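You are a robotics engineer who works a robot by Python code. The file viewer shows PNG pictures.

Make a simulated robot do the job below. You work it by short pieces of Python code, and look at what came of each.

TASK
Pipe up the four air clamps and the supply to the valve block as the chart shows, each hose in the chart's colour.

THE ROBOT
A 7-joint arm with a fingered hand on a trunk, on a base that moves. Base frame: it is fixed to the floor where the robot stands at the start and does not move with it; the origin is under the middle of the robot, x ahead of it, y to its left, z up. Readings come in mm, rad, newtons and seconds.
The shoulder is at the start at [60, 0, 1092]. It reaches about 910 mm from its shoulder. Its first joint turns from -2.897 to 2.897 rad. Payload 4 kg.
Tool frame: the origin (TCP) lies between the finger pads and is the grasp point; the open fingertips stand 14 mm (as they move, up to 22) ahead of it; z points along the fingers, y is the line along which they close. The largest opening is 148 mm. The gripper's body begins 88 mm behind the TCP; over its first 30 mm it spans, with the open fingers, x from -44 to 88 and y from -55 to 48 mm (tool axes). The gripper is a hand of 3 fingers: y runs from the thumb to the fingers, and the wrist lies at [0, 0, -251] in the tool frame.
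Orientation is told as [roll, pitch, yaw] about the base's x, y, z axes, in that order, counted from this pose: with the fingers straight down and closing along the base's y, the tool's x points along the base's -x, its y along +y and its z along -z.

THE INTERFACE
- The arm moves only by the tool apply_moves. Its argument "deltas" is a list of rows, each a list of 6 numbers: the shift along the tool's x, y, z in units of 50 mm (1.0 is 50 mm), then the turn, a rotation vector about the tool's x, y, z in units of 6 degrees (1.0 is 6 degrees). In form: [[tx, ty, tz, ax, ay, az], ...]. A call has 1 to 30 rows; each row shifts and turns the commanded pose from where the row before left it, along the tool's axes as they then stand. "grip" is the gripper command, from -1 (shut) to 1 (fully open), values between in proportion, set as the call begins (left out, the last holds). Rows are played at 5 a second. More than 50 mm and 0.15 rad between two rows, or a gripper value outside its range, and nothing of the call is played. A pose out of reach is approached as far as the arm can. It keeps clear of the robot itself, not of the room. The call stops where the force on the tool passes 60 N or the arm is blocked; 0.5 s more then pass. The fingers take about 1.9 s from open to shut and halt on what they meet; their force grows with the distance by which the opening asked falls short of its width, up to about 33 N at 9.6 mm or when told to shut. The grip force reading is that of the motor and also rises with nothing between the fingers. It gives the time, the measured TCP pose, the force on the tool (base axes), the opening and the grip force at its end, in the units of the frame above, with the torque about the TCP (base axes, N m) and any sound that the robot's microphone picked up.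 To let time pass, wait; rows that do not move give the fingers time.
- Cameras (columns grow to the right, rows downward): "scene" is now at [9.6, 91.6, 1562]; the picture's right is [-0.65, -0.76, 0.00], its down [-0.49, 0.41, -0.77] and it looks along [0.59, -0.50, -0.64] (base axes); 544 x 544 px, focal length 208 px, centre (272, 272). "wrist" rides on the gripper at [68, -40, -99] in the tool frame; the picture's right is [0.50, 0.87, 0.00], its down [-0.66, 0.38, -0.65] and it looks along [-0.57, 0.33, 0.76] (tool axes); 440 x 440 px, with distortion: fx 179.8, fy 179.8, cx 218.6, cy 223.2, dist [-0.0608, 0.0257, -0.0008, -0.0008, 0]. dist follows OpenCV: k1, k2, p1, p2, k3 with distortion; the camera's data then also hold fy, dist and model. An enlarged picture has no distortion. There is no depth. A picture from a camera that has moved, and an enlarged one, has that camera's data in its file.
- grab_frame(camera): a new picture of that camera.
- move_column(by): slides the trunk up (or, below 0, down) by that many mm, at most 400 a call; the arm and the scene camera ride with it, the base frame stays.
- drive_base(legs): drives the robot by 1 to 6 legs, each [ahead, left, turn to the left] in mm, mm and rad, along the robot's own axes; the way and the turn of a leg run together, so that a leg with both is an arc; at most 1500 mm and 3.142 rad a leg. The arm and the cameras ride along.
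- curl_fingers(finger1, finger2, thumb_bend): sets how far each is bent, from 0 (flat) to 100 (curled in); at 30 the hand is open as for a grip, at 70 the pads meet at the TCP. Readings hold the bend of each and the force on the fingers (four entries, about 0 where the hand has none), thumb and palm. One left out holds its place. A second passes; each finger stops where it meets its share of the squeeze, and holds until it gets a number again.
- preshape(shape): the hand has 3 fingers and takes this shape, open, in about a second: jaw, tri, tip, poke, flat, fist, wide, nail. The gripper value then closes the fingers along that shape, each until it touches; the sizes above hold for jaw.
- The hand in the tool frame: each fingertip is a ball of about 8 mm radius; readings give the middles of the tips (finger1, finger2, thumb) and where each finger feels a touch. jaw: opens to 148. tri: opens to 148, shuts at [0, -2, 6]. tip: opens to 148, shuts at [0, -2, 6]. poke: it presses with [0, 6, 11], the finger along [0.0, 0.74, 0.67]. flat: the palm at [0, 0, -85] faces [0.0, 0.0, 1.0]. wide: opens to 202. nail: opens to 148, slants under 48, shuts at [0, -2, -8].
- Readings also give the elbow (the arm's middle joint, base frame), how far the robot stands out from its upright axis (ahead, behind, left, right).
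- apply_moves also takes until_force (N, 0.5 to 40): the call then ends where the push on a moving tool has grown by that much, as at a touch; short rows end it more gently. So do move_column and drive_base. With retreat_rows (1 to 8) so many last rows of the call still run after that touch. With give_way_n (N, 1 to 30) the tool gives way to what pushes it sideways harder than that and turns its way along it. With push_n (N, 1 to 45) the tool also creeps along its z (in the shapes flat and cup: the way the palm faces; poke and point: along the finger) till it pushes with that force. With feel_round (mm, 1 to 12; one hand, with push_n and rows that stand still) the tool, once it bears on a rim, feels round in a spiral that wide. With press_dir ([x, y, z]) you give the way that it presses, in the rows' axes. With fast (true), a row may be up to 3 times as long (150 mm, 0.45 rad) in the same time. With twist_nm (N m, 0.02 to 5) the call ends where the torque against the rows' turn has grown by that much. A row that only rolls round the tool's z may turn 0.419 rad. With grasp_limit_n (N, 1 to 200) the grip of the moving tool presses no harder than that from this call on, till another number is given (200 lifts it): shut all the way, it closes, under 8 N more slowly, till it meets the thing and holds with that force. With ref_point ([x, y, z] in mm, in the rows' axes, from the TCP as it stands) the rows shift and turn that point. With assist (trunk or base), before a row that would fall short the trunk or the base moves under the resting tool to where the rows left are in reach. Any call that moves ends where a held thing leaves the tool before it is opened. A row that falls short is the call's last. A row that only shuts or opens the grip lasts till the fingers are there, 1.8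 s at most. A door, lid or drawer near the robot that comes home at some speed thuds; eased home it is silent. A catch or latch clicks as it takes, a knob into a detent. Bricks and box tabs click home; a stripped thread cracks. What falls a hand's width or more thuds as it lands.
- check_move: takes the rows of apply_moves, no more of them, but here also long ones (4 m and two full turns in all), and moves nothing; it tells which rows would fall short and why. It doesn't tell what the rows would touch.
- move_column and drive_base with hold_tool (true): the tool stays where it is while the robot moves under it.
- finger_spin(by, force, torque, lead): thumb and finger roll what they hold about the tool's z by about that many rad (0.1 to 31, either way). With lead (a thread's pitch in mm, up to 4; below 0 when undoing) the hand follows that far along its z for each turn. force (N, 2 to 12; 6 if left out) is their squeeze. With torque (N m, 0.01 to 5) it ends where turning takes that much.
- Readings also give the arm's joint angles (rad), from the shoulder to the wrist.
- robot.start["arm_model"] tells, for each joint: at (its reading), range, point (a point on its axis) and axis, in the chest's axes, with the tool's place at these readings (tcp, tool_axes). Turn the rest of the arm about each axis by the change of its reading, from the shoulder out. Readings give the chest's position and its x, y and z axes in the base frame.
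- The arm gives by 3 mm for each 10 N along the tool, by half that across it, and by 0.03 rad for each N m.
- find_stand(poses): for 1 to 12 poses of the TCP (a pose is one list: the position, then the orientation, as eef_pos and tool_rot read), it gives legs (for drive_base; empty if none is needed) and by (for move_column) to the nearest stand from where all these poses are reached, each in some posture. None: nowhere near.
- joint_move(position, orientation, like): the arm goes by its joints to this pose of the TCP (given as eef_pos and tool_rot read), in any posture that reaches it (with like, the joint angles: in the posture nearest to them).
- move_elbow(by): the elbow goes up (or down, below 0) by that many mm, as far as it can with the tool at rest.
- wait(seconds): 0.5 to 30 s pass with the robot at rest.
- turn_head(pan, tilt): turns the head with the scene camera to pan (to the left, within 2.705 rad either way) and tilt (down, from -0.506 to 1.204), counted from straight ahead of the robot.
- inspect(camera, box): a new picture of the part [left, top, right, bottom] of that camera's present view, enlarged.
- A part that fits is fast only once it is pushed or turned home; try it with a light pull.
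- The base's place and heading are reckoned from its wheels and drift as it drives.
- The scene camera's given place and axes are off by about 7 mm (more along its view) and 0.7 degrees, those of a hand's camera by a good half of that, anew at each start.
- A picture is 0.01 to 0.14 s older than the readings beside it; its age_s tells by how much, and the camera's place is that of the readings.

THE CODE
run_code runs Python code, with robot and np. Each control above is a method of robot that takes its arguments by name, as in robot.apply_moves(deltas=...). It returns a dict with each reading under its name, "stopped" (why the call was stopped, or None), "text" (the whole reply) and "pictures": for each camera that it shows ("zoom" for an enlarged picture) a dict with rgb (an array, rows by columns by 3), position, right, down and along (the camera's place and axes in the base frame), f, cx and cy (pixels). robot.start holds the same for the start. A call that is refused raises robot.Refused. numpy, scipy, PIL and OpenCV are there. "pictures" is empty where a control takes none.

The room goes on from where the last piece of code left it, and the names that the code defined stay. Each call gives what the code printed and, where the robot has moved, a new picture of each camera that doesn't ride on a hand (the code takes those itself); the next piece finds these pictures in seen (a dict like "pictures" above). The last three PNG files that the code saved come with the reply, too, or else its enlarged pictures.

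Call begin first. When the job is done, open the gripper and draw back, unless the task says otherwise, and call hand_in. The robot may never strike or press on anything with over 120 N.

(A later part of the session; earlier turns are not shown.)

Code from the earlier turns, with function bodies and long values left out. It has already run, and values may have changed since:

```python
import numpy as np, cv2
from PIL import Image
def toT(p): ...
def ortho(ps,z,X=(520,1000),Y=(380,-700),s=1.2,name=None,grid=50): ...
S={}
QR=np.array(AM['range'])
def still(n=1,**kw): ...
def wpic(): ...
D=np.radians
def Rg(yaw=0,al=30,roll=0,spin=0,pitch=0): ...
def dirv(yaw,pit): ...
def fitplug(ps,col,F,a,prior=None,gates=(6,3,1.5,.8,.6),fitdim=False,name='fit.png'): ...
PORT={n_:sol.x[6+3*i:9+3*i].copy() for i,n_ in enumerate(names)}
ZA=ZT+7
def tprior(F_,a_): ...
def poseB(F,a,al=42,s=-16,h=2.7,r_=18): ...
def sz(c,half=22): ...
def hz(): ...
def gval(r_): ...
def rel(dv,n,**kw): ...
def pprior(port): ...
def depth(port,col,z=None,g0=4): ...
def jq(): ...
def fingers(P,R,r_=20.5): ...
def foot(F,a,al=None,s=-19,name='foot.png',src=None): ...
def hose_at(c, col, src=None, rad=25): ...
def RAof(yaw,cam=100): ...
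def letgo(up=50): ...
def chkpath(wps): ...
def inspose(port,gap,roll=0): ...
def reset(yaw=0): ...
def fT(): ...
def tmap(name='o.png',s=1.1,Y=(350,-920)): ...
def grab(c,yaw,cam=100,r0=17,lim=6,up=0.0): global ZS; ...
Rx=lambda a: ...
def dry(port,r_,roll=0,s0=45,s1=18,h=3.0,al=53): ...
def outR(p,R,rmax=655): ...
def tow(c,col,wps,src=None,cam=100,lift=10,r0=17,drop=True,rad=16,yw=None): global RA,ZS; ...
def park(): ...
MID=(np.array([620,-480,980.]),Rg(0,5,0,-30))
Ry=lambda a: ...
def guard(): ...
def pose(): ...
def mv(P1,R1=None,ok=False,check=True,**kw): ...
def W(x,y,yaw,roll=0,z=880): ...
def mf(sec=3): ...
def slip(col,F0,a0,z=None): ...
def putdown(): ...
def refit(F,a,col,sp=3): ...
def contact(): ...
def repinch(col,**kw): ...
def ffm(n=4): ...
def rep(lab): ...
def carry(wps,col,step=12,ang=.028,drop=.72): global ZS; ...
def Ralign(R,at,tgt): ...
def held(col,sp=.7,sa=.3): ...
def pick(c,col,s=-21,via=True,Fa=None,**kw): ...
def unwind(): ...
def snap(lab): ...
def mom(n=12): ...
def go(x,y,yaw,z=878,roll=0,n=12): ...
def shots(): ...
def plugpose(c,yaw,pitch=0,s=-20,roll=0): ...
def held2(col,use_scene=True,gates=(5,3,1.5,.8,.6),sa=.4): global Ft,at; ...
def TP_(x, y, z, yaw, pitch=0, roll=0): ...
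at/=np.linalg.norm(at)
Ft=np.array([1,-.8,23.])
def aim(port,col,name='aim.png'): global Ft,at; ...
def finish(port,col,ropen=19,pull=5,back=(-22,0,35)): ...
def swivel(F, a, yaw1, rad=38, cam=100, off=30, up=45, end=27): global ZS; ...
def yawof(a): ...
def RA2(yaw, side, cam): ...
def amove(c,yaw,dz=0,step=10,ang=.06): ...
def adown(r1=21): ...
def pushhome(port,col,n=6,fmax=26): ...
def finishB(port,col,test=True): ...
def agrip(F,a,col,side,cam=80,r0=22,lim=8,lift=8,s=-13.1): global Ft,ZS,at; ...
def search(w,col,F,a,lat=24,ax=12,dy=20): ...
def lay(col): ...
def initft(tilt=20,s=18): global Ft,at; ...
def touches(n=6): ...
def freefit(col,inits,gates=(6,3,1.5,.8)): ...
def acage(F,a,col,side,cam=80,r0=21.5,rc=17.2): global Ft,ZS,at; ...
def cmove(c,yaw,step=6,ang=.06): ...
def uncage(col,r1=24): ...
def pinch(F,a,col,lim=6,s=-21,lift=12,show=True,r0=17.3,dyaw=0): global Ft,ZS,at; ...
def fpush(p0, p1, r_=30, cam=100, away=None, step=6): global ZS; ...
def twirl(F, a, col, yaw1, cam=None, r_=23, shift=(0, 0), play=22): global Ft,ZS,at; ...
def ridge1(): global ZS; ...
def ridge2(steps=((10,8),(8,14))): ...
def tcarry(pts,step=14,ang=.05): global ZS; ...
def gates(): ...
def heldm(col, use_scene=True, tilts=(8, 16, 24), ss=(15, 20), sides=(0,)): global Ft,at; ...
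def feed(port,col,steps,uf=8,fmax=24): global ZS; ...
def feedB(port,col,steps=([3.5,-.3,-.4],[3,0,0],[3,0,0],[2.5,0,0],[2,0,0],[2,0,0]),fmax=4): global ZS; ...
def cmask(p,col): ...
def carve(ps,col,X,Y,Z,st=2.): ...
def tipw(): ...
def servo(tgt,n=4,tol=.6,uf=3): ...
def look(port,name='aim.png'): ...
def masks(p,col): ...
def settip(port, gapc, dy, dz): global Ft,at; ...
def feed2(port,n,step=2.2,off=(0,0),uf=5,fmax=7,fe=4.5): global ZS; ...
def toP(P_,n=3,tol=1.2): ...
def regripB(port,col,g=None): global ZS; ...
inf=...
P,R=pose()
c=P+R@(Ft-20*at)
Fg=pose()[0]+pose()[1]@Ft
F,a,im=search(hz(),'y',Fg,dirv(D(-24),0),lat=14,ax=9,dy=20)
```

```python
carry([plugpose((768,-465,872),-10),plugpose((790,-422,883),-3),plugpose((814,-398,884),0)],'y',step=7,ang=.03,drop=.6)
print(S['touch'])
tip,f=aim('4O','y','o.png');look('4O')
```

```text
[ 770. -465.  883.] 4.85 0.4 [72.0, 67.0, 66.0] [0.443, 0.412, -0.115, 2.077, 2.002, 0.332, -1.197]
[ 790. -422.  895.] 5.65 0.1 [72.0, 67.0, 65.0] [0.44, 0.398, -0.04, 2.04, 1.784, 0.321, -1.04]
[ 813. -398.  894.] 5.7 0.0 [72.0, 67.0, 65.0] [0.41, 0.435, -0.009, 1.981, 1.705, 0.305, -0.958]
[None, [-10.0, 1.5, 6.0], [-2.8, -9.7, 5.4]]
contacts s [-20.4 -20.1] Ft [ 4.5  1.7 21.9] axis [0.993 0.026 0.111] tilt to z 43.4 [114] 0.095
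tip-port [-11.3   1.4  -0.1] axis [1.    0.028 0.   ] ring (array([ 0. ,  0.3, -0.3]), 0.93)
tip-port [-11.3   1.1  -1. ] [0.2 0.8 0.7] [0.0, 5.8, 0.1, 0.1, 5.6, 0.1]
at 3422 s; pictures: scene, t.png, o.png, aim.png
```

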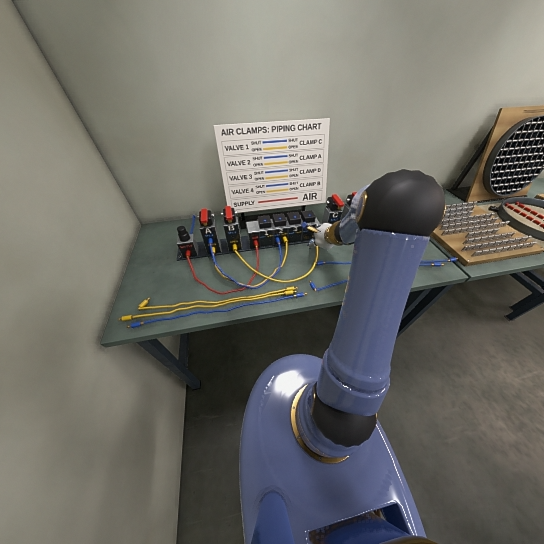

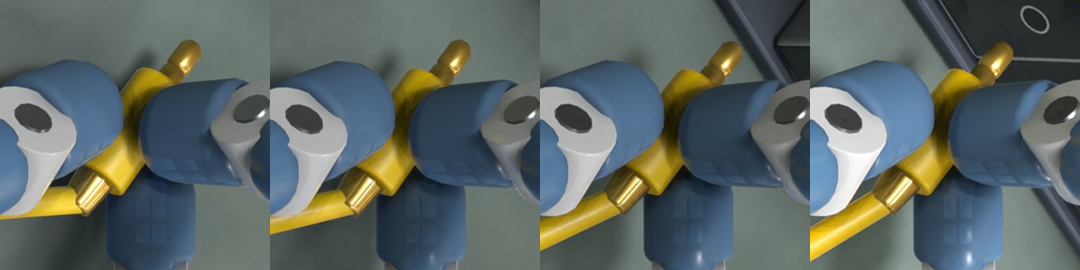

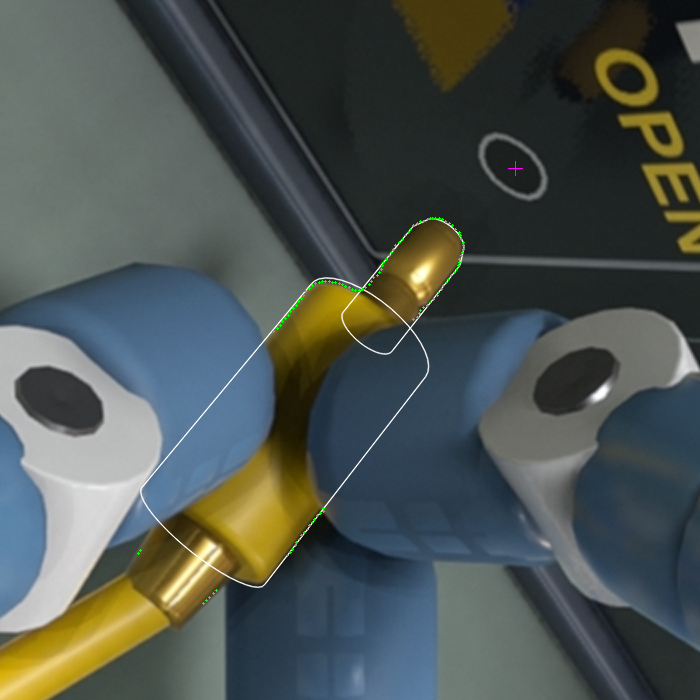

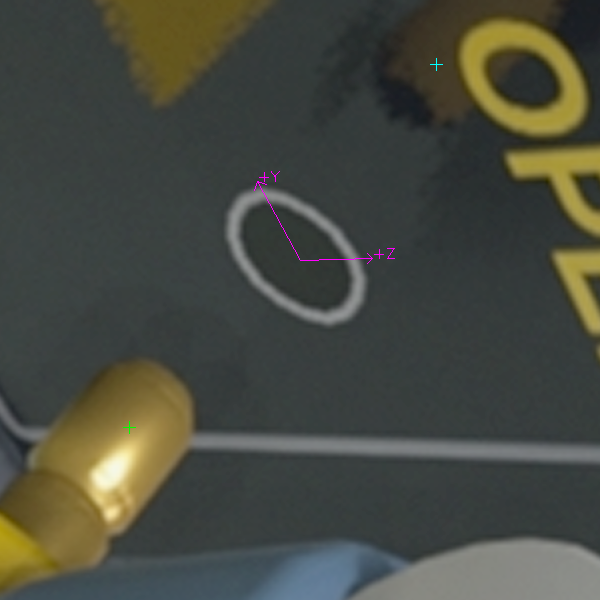

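```python
e=PORT['4O']+[-3,.2,-.2]-tipw();rel(e,4,until_force=2.5);still(1);print((tipw()-PORT['4O']).round(1),S['finger forces'])
feed2('4O',5,step=2.4,off=(.2,-.2),uf=3,fmax=3.3,fe=2.8);look('4O')
```

```text
[-1.9  0.5  0.4] [0.1, 5.7, 0.1, 0.0, 5.6, 0.1]
[-1.2  0.3 -0.2] [ 0.4 -0.4 -0.2] [0.1 5.4 5.2] [17.9, 24.6, 20.0] False []
[ 2.3 -0.3 -0.2] [-0.7  0.2 -1.2] [0.  5.5 5.2] [17.9, 24.6, 20.0] False []
[ 4.2 -0.2  0.8] [-2.3 -0.2 -0.2] [0.1 5.4 5.3] [17.9, 23.0, 18.2] False []
[ 7.1 -0.6  0.3] [-5.2  0.2  0. ] [0.1 5.2 5.2] [17.9, 23.0, 18.2] False []
tip-port [ 7.1 -0.6  0.3] [-5.2  0.2  0. ] [0.1, 5.2, 0.0, 0.0, 5.2, 0.1]
at 3428 s; pictures: scene, t.png, aim.png
```

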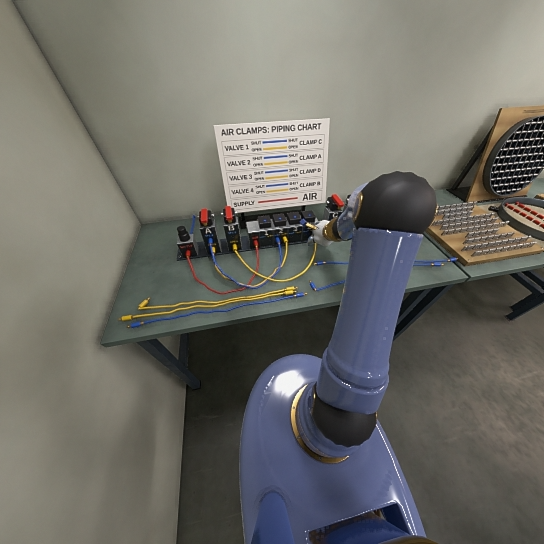

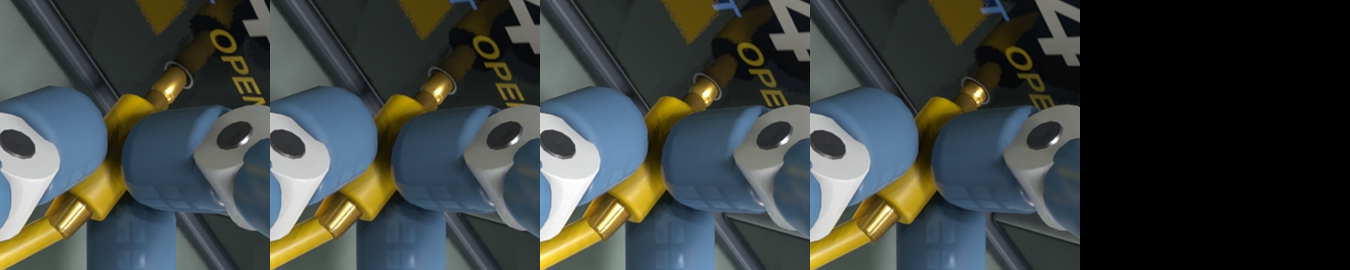

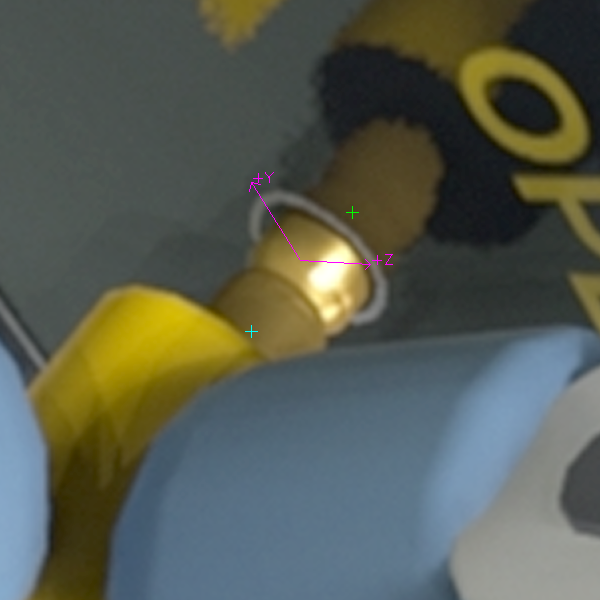

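```python
F_,a_,im=depth('4O','y',None,8)
feedB('4O','y',steps=([1.5,0,0],[1.5,0,0]),fmax=6.5)
F_,a_,im=depth('4O','y',None,7);Image.fromarray(im[60:760,100:800]).save('aim.png');print(S['touch'])
```

```text
gap 7.8 off [-0.6  0.5] axis [1.    0.027 0.006] [100] 0.123
[1.1 0.7 0. ] [-3.3 -0.3  0.2] [0.0, 5.3, 0.0, 0.0, 4.8, 0.0] False []
[2.4 1.1 0.6] [-4.8 -0.4  0.1] [0.3, 5.5, 0.1, 0.0, 5.3, 0.0] False []
gap 4.7 off [-0.3  0.5] axis [0.999 0.011 0.033] [80] 0.15
[None, [-9.8, 2.1, 5.8], [-3.5, -10.4, 6.2]]
at 3430 s; pictures: scene, t.png, aim.png
```

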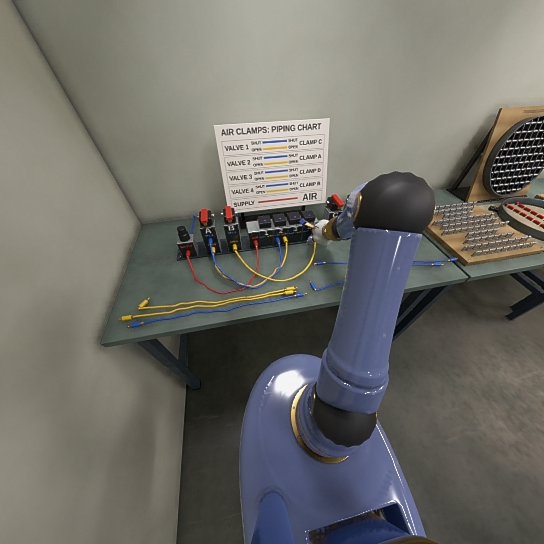

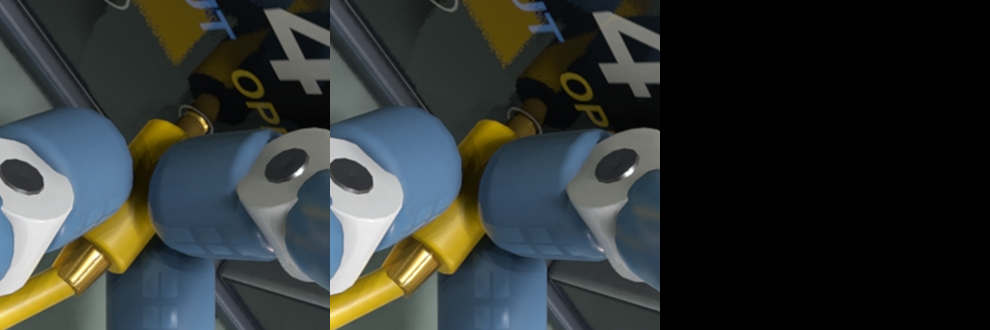

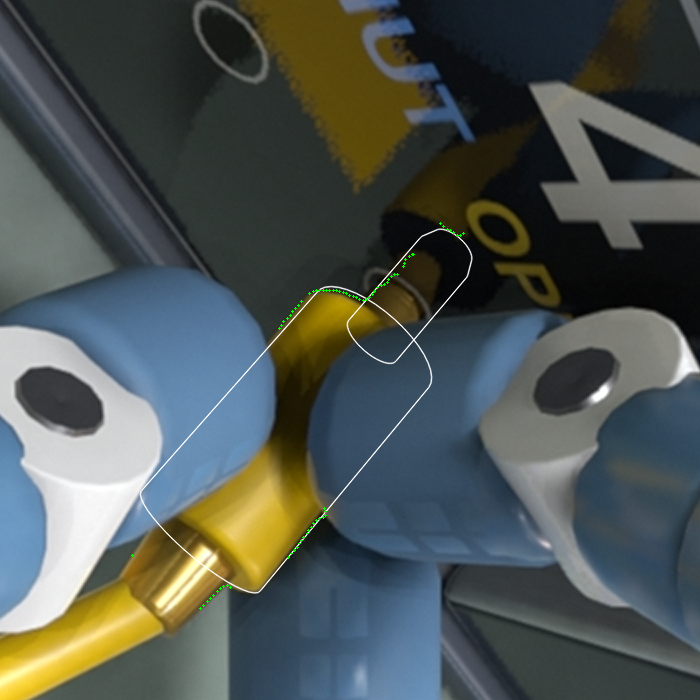

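```python
regripB('4O','y',4.7)
ok=pushhome('4O','y');print(ok)
if ok: print('gap',finishB('4O','y'))
```

```text
to rim [-0.1  0.6 -0.4] [ 0.4  0.2 -0.1] [0.0, 0.0, 0.0, 0.1, 0.0, 0.0] None
[4.3, 5.3, 0.0, 0.0, 4.8, 0.1] [[-25.4, -1.8, 12.1], [-31.1, -12.0, 2.2], [-31.8, 8.0, 0.6]] [-3.8 -0.3  3.4]
[0.7 0.1 0.6] [-8.9 -1.   1.7] [3.1, 6.9, 0.0, 0.0, 6.2, 0.1] []
[1.9 2.2 0. ] [-12.4  -0.1   2.1] [3.9, 7.7, 0.0, 0.1, 7.8, 0.0] []
[4.8 1.3 0.9] [-13.8   0.3   4. ] [4.1, 8.1, 0.1, 0.1, 8.8, 0.0] []
[ 5.4  1.8 -0.4] [-16.5   0.4   4.2] [3.7, 9.0, 0.0, 0.0, 10.2, 0.0] ['heard: snap']
True
pull [(-0.6, 0.8), (0.0, 3.4), (-0.4, 6.0)] [1.4, 6.4, 0.0, 0.0, 5.1, 0.1]
gap -0.3 off [0.5 0.7] axis [ 0.999 -0.036  0.01 ] [120] 0.103
back None [-0.   0.3  0.4]
gap -0.34861698409360997
at 3458 s; pictures: scene, t.png, aim.png
```

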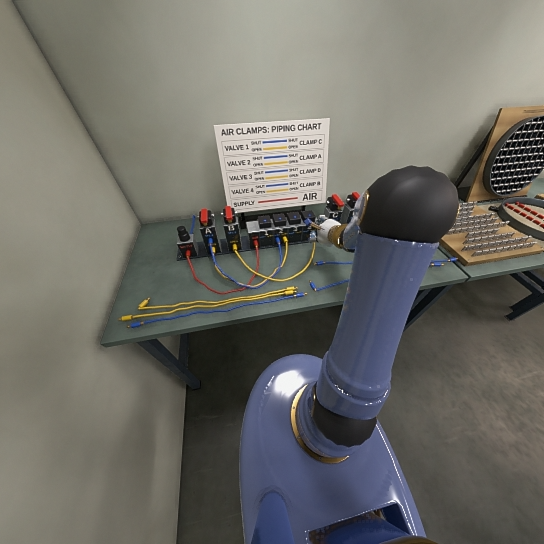

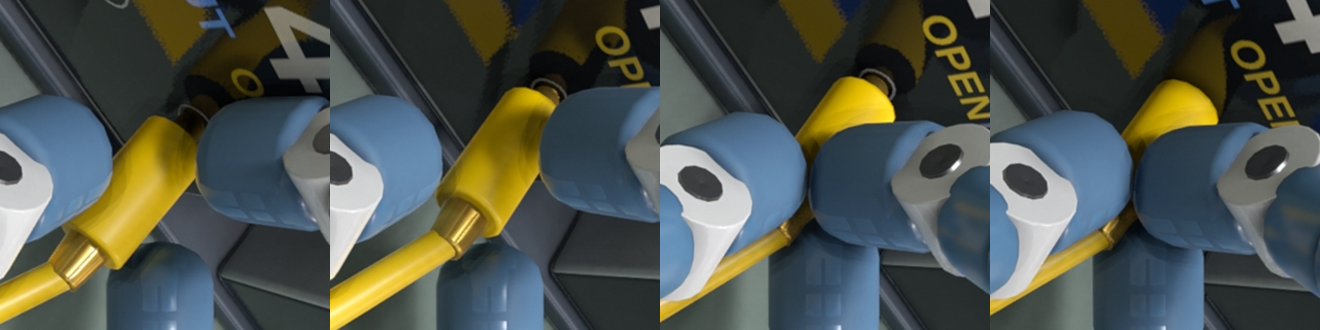

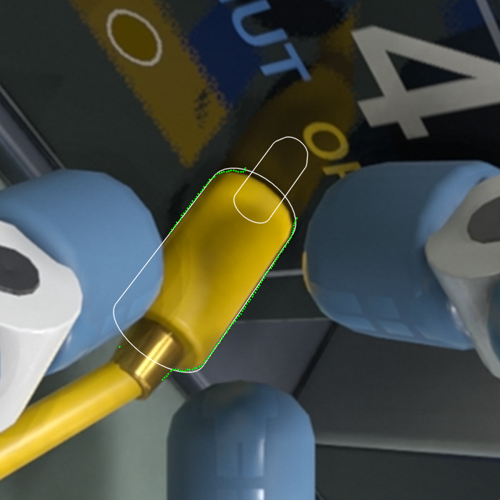

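```python
unwind();park();zs=tmap(Y=(350,-950),s=1.0)
z1=sz(np.array([640,-340,ZA]),26);ortho([z1],ZA,(550,780),(-220,-460),3,'t.png');print(S['joint angles'])
```

```text
[0.909, 0.429, -0.7, 1.484, 0.351, 1.175, 0.623]
at 3464 s; pictures: scene, o.png, t.png
```

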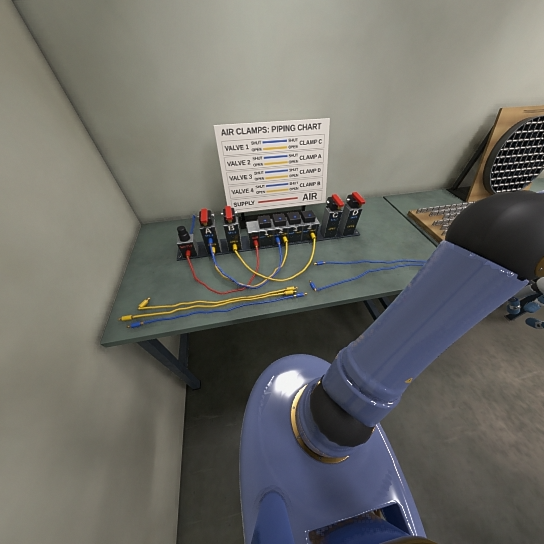

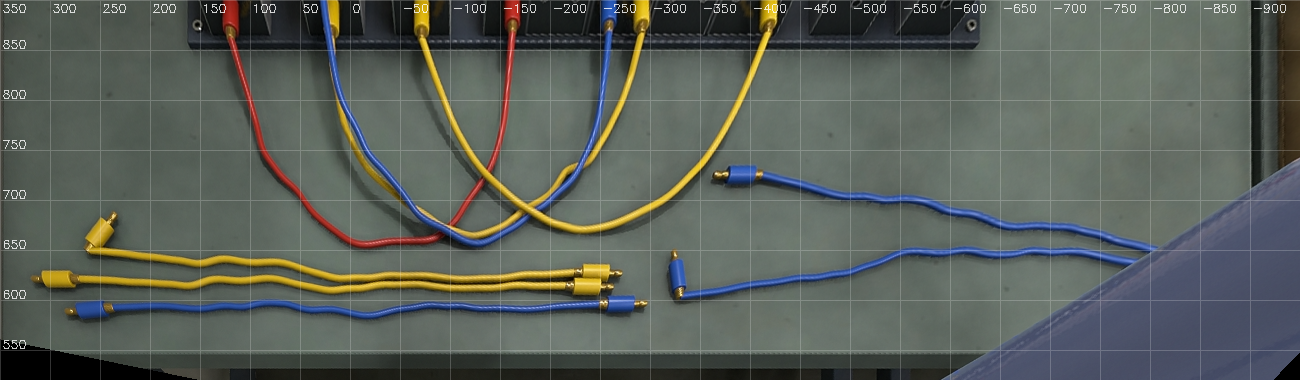

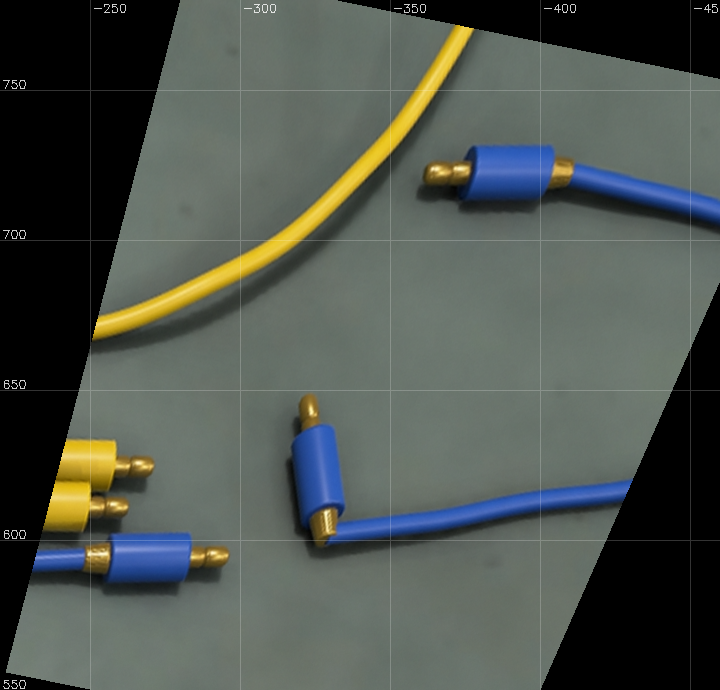

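```python
print(QR.T)
F,a,inf=fitplug([sz(np.array([625,-325,ZA]),22)],'b',np.array([635,-324,ZA]),dirv(D(7),0),prior=tprior,gates=(4,2,1,.7),name=None);F=F+[1.2,0,0];print(F.round(1),yawof(a),inf['n'],inf['rms'])
still(1,grip=gval(21.5),grasp_limit_n=200);mv(*MID)
agrip(F,a,'b',-1,80,r0=21.5,lift=6)
amove((643,-326),47,step=5)
F,a=lay('b');Image.fromarray(wpic()['rgb']).resize((660,660)).save('o.png')
```

```text
[[-2.862 -1.466 -2.566  0.035 -2.862 -2.007 -3.002]
 [ 2.862  2.059  2.566  2.566  2.862  2.007  3.002]]
[ 634.9 -323.9  846.7] 6.743209888358967 [114] 0.15
refit [-1.2 -1.  -0.1] [0.997 0.081 0.001] [153] 0.231
down [ 1.  -0.6  0.3] [[16.9, 10.5, 15.1], [-17.6, 7.3, 14.7], None] [-0.1  0.6  0.9]
bend [67.0, 65.0, 65.0] ff [2.1, 4.3, 0.0, 0.1, 2.8, 0.1] gf 3.4 tips [[12.9, 8.1, 5.3], [-15.0, 8.5, 6.4], [0.6, -15.9, 4.9]] touch [[7.1, 11.5, 6.1], [-10.2, 5.3, 6.8], [-4.4, -11.5, 6.5]]
[ 1.1 -0.6  0.5]
bend [67.0, 65.0, 65.0] ff [2.4, 6.2, 0.0, 0.0, 4.5, 0.0] gf 5.4 tips [[12.8, 7.4, 5.3], [-15.1, 9.2, 6.3], [-0.2, -15.7, 4.6]] touch [[6.6, 10.0, 7.8], [-10.3, 5.9, 7.6], [-3.3, -11.0, 6.1]]
(643, -326) 47 -10 [-0.1, -0.0, -0.3] [2.3, 6.5, 0.0, 0.0, 4.9, 0.0]
search [ 655.1 -317.8  846.6] 42.9 [164] 0.221
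at 3488 s; pictures: scene, t.png, fit.png, o.png
```

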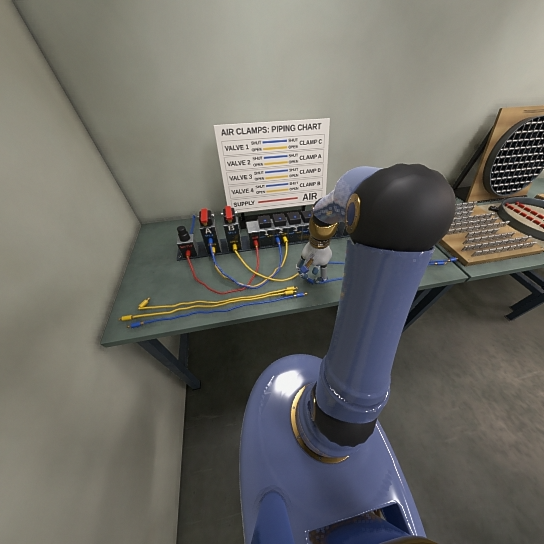

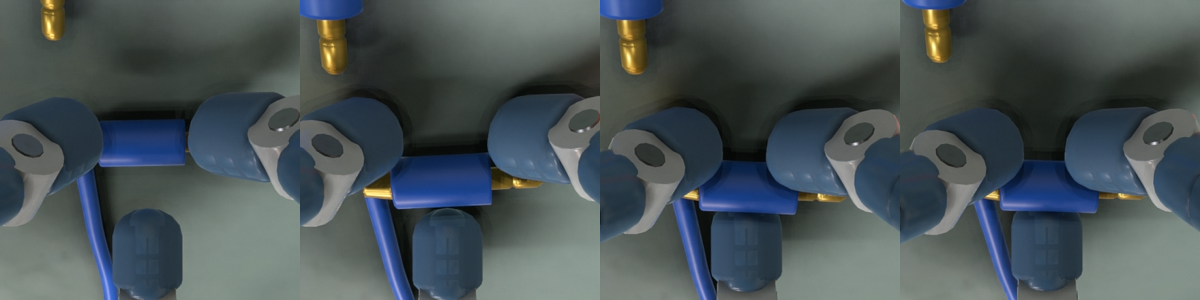

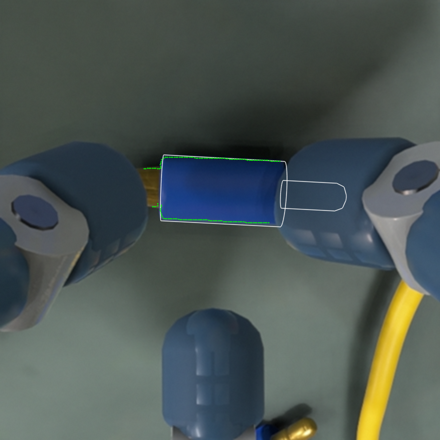

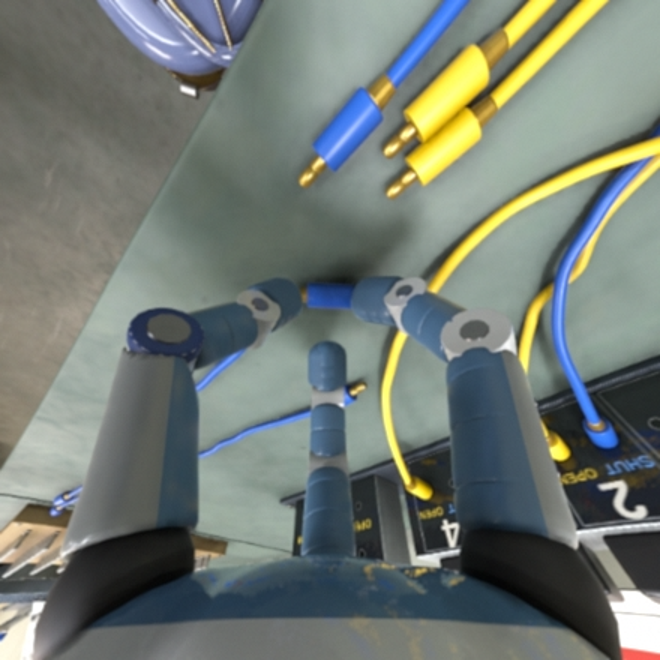

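```python
P,R=pose();mv([P[0],P[1],950])
mv([735,-229,955],Rg(0,15,0,-30));print(S['joint angles'])
mv([740,-229,950],Rg(0,50,0,-30),ang=.06);print(S['joint angles'],toT(S['elbow']).round(0))
AL=48
P_,R_=poseB(F,a,AL,s=-21,h=2,r_=17.3)
print(chkpath([(P_+[0,0,75],R_),(P_,R_),W(660,-300,40,z=905),W(705,-228,28,z=925),W(745,-160,18,z=938),W(775,-100,8,z=942),W(812,-73,0,z=935)]))
```

```text
[-0.068, 0.244, -0.079, 1.798, 0.031, 0.845, 1.019]
[0.044, 0.051, 0.047, 2.361, 0.033, -0.148, 1.016] [ 304. -232. 1329.]
every row is in reach
at 3494 s; pictures: scene
```

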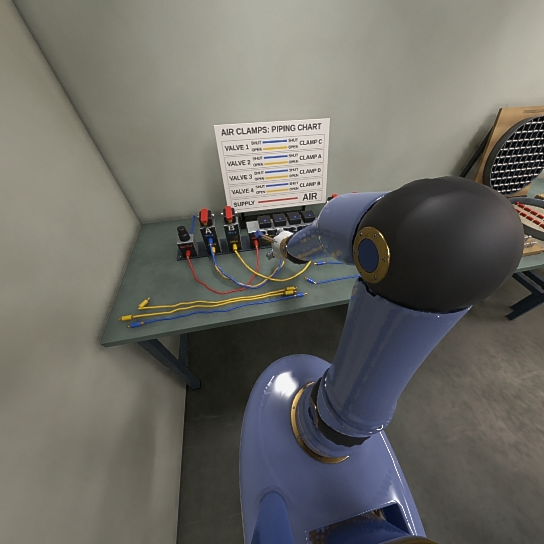

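```python
mv([705,-260,930],Rg(22,50,0,-30));print(S['joint angles'])
pick(None,'b',via=False,Fa=(F,a),lift=12,lim=6,repress=True);print(toT(S['elbow']).round(0),S['fingertips'])
```

```text
[0.623, 0.103, 0.279, 2.391, -1.45, -0.515, 1.943]
refit [-0.5  0.8 -0. ] [0.74  0.673 0.002] [166] 0.206
down [ 0.1 -0.5  0.7] eased 0 [ 0.1 -0.5  0.7] [0.0, 0.1, 0.0, 0.0, 1.3, 0.1]
closed [0.1, 1.7, 0.1, 0.0, 1.6, 0.1] [[-8.1, 0.2, 19.6], [-20.8, -14.6, 3.5], [-21.0, 13.0, 4.7]] [-0.5  0.1  0.8]
held [0.1, 4.4, 0.1, 0.0, 4.4, 0.0] [71.0, 67.0, 66.0] [None, [-9.7, 2.0, 5.8], [-4.2, -10.3, 6.9]]
[ 4.3  3.3 22.9] [0.578 0.342 0.741] [0.81, 0.342, 0.086, 2.265, -1.969, -0.897, 1.782]
[ 353. -334. 1298.] [[6.6, 4.0, 2.1], [-12.4, 8.2, 4.4], [0.1, -13.9, 4.7]]
at 3509 s; pictures: scene, t.png
```

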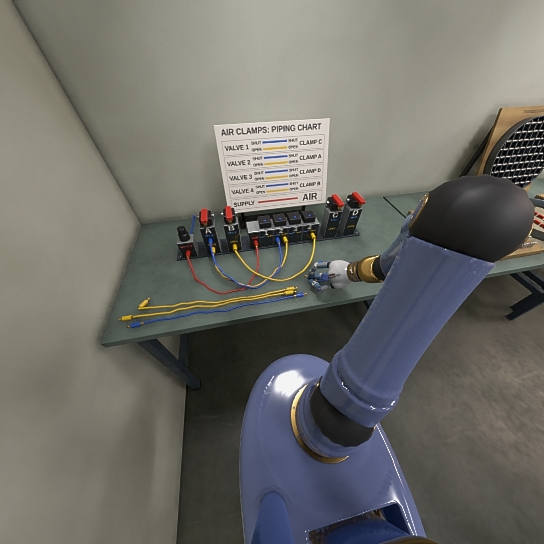

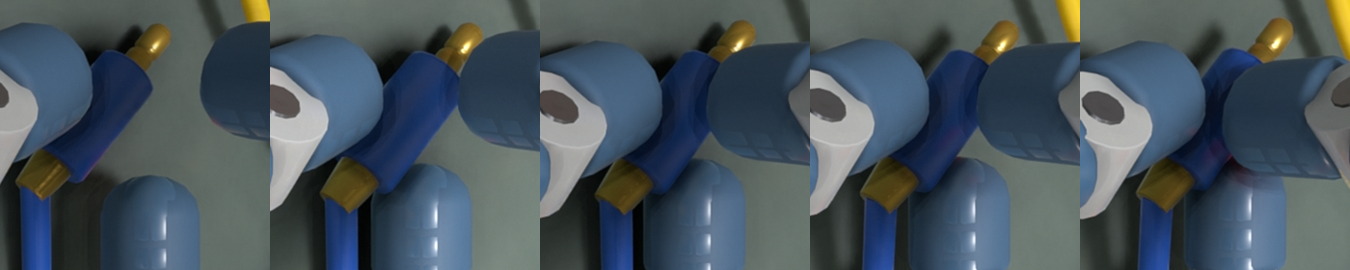

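```python
carry([plugpose((645,-325,885),42),plugpose((675,-278,892),35),plugpose((708,-225,895),27),plugpose((738,-170,900),20),plugpose((760,-120,908),14)],'b',step=7,ang=.028,drop=.7)
print(S['touch'],toT(S['elbow']).round(0))
```

```text
[ 644. -326.  896.] 5.4 0.0 [71.0, 67.0, 66.0] [0.791, 0.267, 0.089, 2.271, -1.976, -0.904, 1.845]
[ 674. -277.  903.] 5.3 0.0 [71.0, 67.0, 66.0] [0.674, 0.195, 0.169, 2.342, -1.784, -0.721, 1.92]
[ 708. -225.  908.] 5.2 0.0 [71.0, 67.0, 66.0] [0.529, 0.162, 0.278, 2.379, -1.443, -0.485, 1.897]
[ 738. -169.  910.] 4.5 0.0 [71.0, 67.0, 66.0] [0.318, 0.18, 0.326, 2.344, -0.916, -0.272, 1.658]
[ 760. -119.  919.] 4.45 0.0 [71.0, 67.0, 66.0] [-0.147, 0.202, 0.044, 2.26, -0.264, -0.161, 1.264]
[None, [-10.4, 2.7, 6.4], [-4.4, -8.6, 5.7]] [ 354. -212. 1314.]
at 3520 s; pictures: scene, t.png
```

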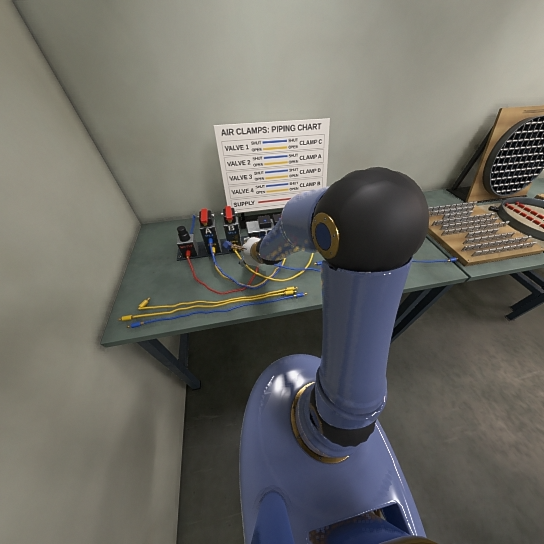

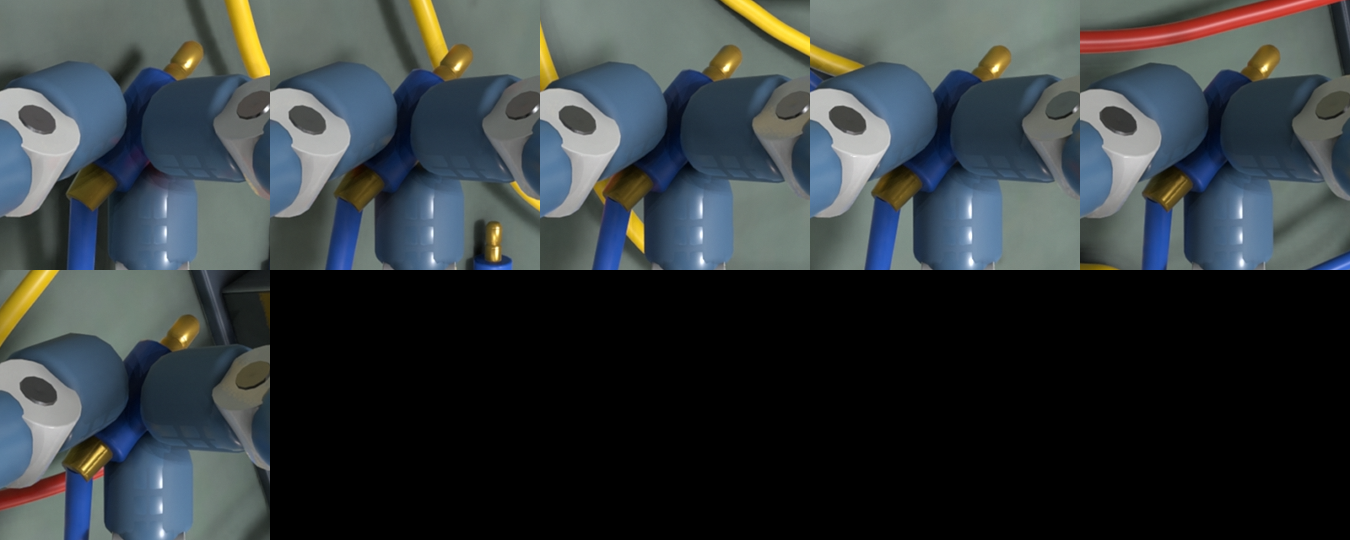

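```python
carry([plugpose((778,-80,917),8),plugpose((795,-68,922),2),plugpose((812,-72.6,923),0)],'b',step=6,ang=.025,drop=.6)
print(S['touch'])
tip,f=aim('BS','b','o.png');look('BS')
```

```text
[775. -81. 930.] 4.6 0.1 [71.0, 67.0, 66.0] [-0.829, 0.283, -0.546, 2.152, 0.241, -0.075, 1.016]
[795. -67. 934.] 4.4 0.0 [71.0, 67.0, 66.0] [-1.091, 0.414, -0.813, 2.049, 0.384, 0.003, 1.075]
[812. -72. 935.] 4.85 0.0 [71.0, 67.0, 66.0] [-1.07, 0.464, -0.824, 1.986, 0.4, 0.044, 1.087]
[None, [-10.2, 2.6, 6.3], [-4.1, -9.0, 6.0]]
contacts s [-21.  -21.5] Ft [ 3.2  2.6 24.1] axis [0.997 0.008 0.079] tilt to z 41.5 [62] 0.135
tip-port [-12.6   0.6  -1.8] axis [ 1.     0.017 -0.01 ] ring (array([ 0. , -0.8, -0.9]), 0.93)
tip-port [-13.    0.3  -0.8] [-0.  -0.2  0. ] [0.0, 4.9, 0.0, 0.0, 4.8, 0.1]
at 3526 s; pictures: scene, t.png, o.png, aim.png
```

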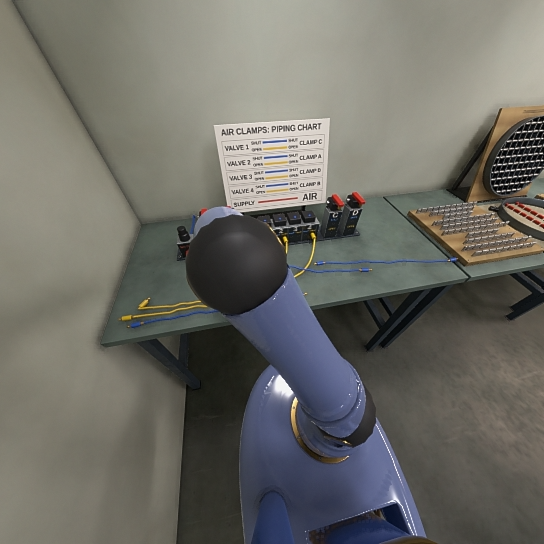

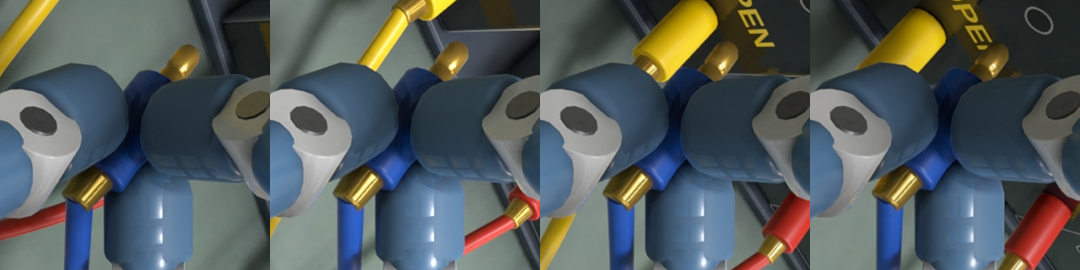

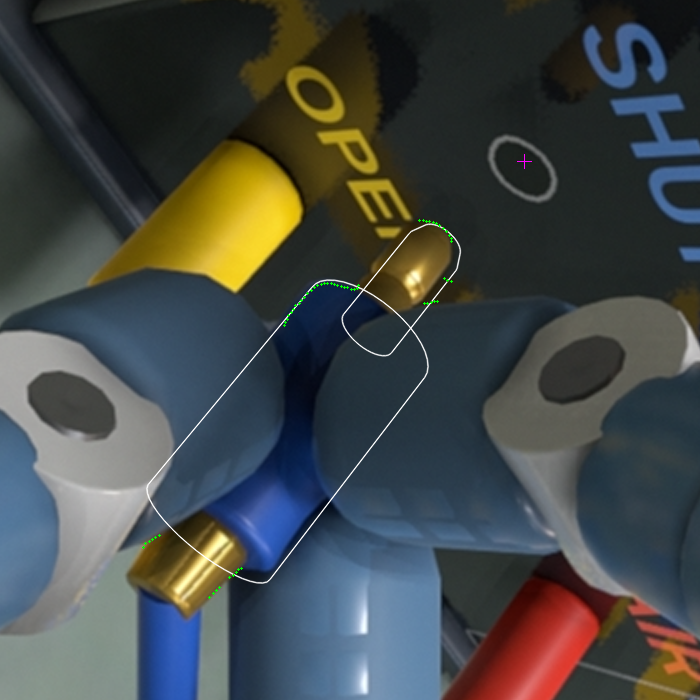

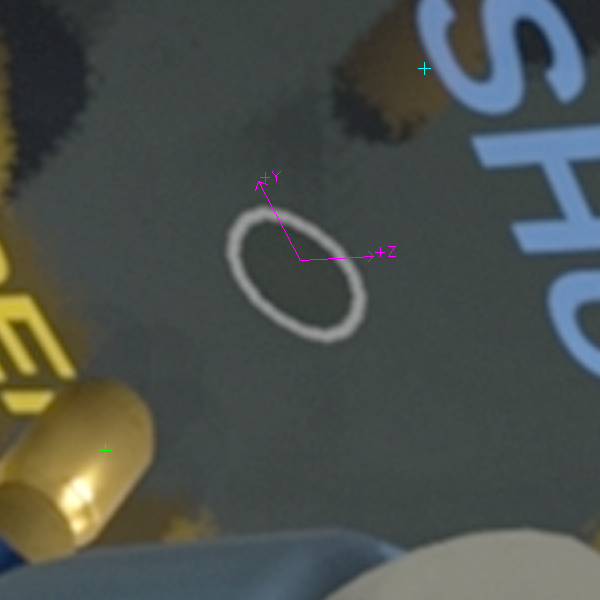

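```python
e=PORT['BS']+[-4.5,-.7,.3]-tipw();rel(e,4,until_force=2.5);still(1);look('BS')
```

```text
tip-port [-4.5  0.2 -1.1] [-0.4 -0.1  0. ] [0.0, 4.8, 0.0, 0.0, 4.7, 0.0]
at 3528 s; pictures: scene, aim.png
```

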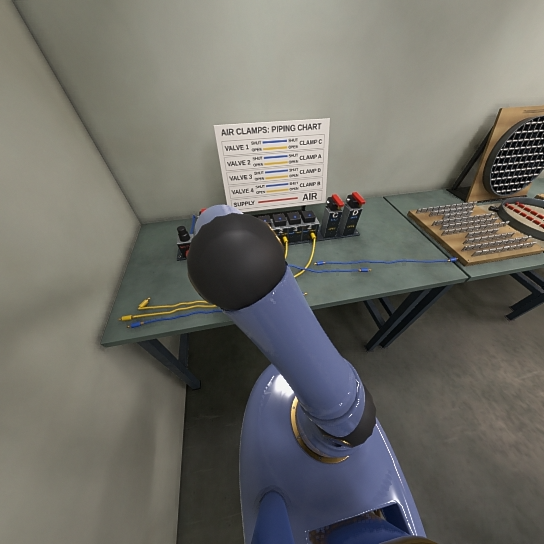

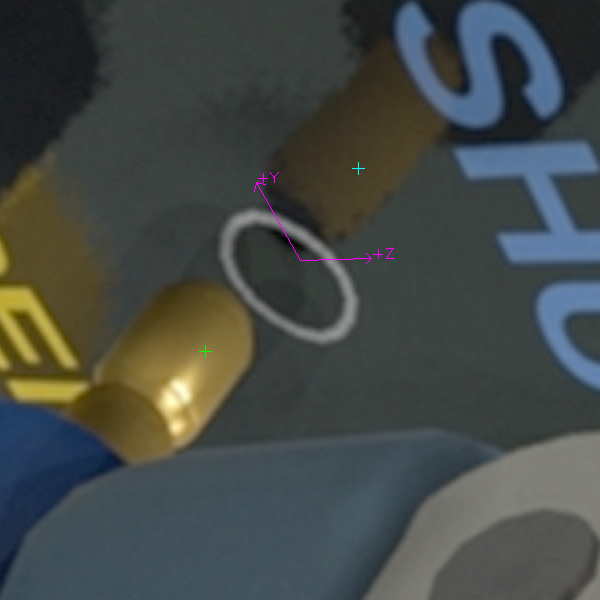

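```python
rel([1.5,-1,1.4],2,until_force=2.5);still(1);print((tipw()-PORT['BS']).round(1))
feed2('BS',6,step=2.2,off=(-.8,.2),uf=3,fmax=4.2,fe=2.8);look('BS')
F_,a_,im=depth('BS','b',None,7)
```

```text
[-3.6 -1.2  2. ]
[ 0.8 -0.6 -0.8] [ 0.4 -0.7 -0.9] [0.  4.8 4.9] [19.0, 24.3, 19.5] False []
[1.5 0.8 1. ] [ 0.6 -0.3 -0.2] [0.1 4.9 4.8] [19.0, 24.3, 19.5] False []
[ 2.2 -2.  -0.2] [-1.2  0.7 -0.4] [0.  4.8 5.2] [19.0, 24.3, 19.5] False []
[ 5.2 -0.3  0.9] [-3.9 -0.5  0.9] [0.  5.5 5.3] [19.5, 24.6, 19.5] False []
[ 6.8 -0.1 -0.3] [-4.1  1.5 -0.3] [0.9 4.9 4.7] [18.6, 24.2, 18.2] False []
[ 7.3  0.4 -0.3] [-6.3  1.  -0.8] [2.7 4.8 4.8] [18.6, 24.2, 18.2] False []
tip-port [ 7.3  0.4 -0.3] [-6.3  1.  -0.8] [2.7, 4.8, 0.0, 0.0, 4.8, 0.1]
gap 7.5 off [-0.5  0.3] axis [ 0.991 -0.118  0.069] [61] 0.155
at 3536 s; pictures: scene, t.png, aim.png
```

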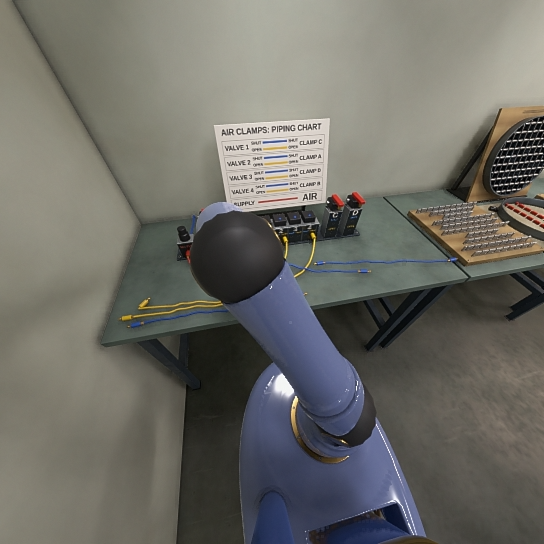

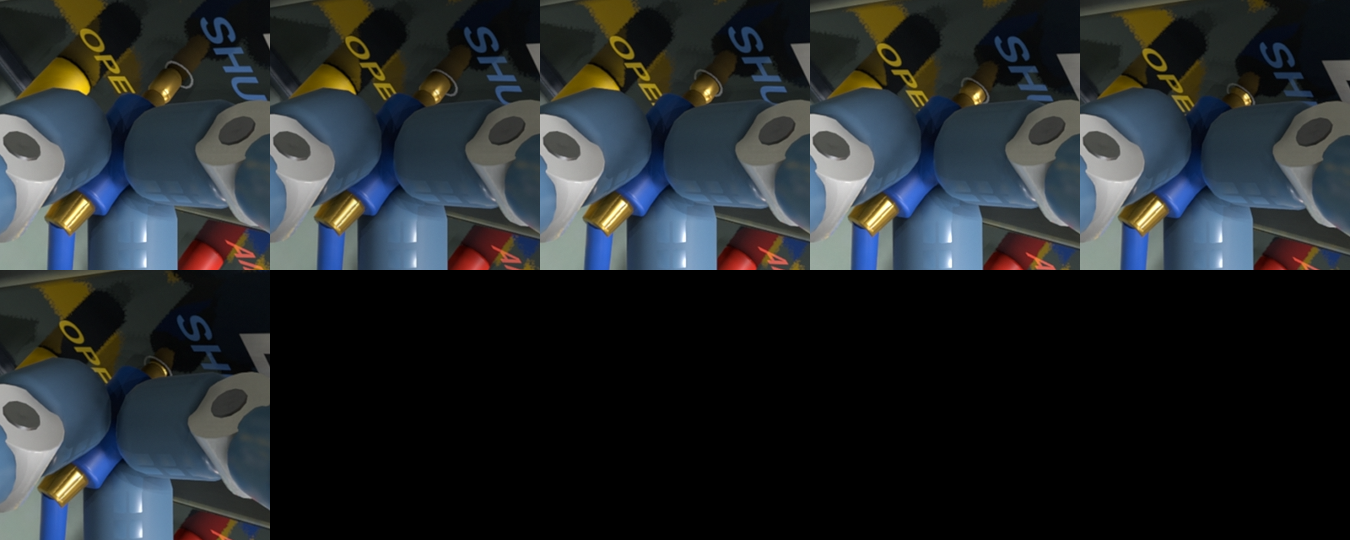

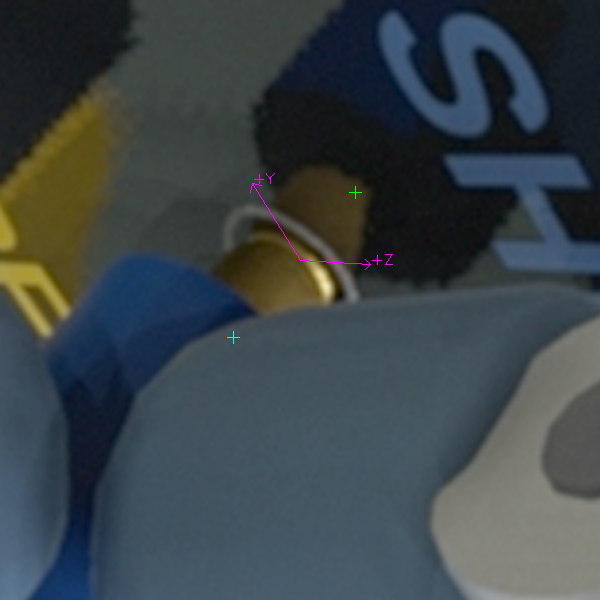

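```python
regripB('BS','b',6.3)
ok=pushhome('BS','b');print(ok)
if ok: print('gap',finishB('BS','b'))
```

```text
to rim [-0.  -0.6 -0.1] [ 0.4 -0.2  0.9] [0.1, 0.1, 0.0, 0.1, 0.0, 0.1] None
[4.2, 3.1, 0.1, 0.0, 4.0, 0.1] [[-20.0, 0.0, 13.1], [-29.5, -10.6, -2.8], [-29.7, 11.0, -2.6]] [-0.8 -0.6  1.8]
[-0.4  0.6 -0.5] [-6.8 -0.1  0.9] [5.1, 4.3, 0.1, 0.1, 6.5, 0.0] []
[ 0.8  1.7 -0.6] [-11.4  -0.6   2.5] [6.0, 6.2, 0.1, 0.0, 8.9, 0.1] []
[2.6 0.6 0.5] [-16.1  -0.8   2.1] [5.7, 7.9, 0.0, 0.0, 11.5, 0.0] []
[8.8 0.5 2. ] [-9.2  0.2  5.1] [11.4, 11.7, 0.0, 0.0, 12.1, 0.0] []
[11.7  2.1  6. ] [-5.4  1.7 12.8] [0.0, 0.0, 0.0, 0.1, 0.0, 0.0] []
[16.3  1.9  3.2] [-2.4  2.4  7.1] [0.0, 0.0, 0.1, 0.1, 0.0, 0.0] []
False
at 3552 s; pictures: scene, t.png
```

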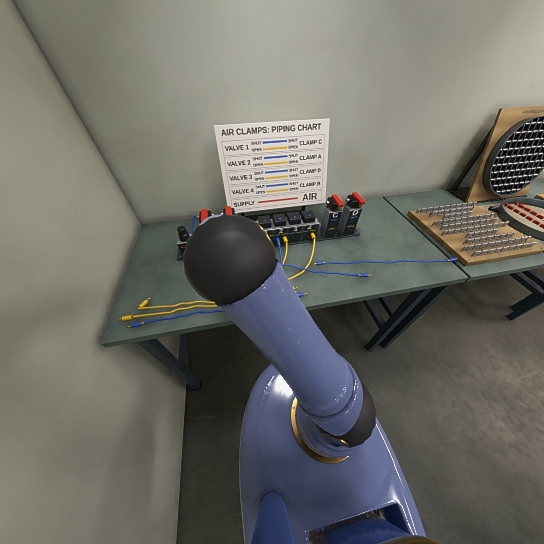

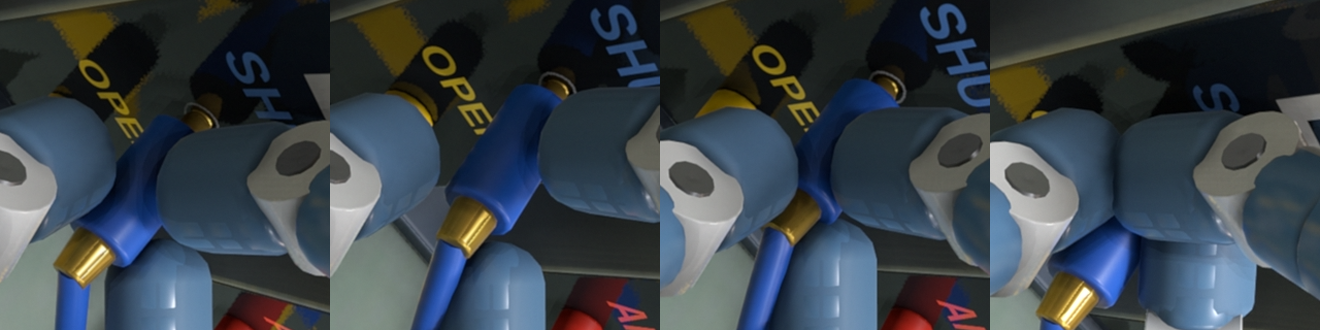

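```python
rel([-3,0,5],3);still(1,grip=gval(18.8),grasp_limit_n=200);rel([-14,-1.5,0],5);still(1);print(fT())
F_,a_,im=depth('BS','b',None,3);Image.fromarray(im[60:760,100:800]).save('aim.png');print(S['joint angles'])
```

```text
[ 0.6 -0.6  0.3]
gap 4.8 off [-0.6 -1.1] axis [1.    0.001 0.008] [139] 0.135
[-1.037, 0.487, -0.754, 2.065, 0.438, -0.237, 1.082]
at 3556 s; pictures: scene, aim.png
```

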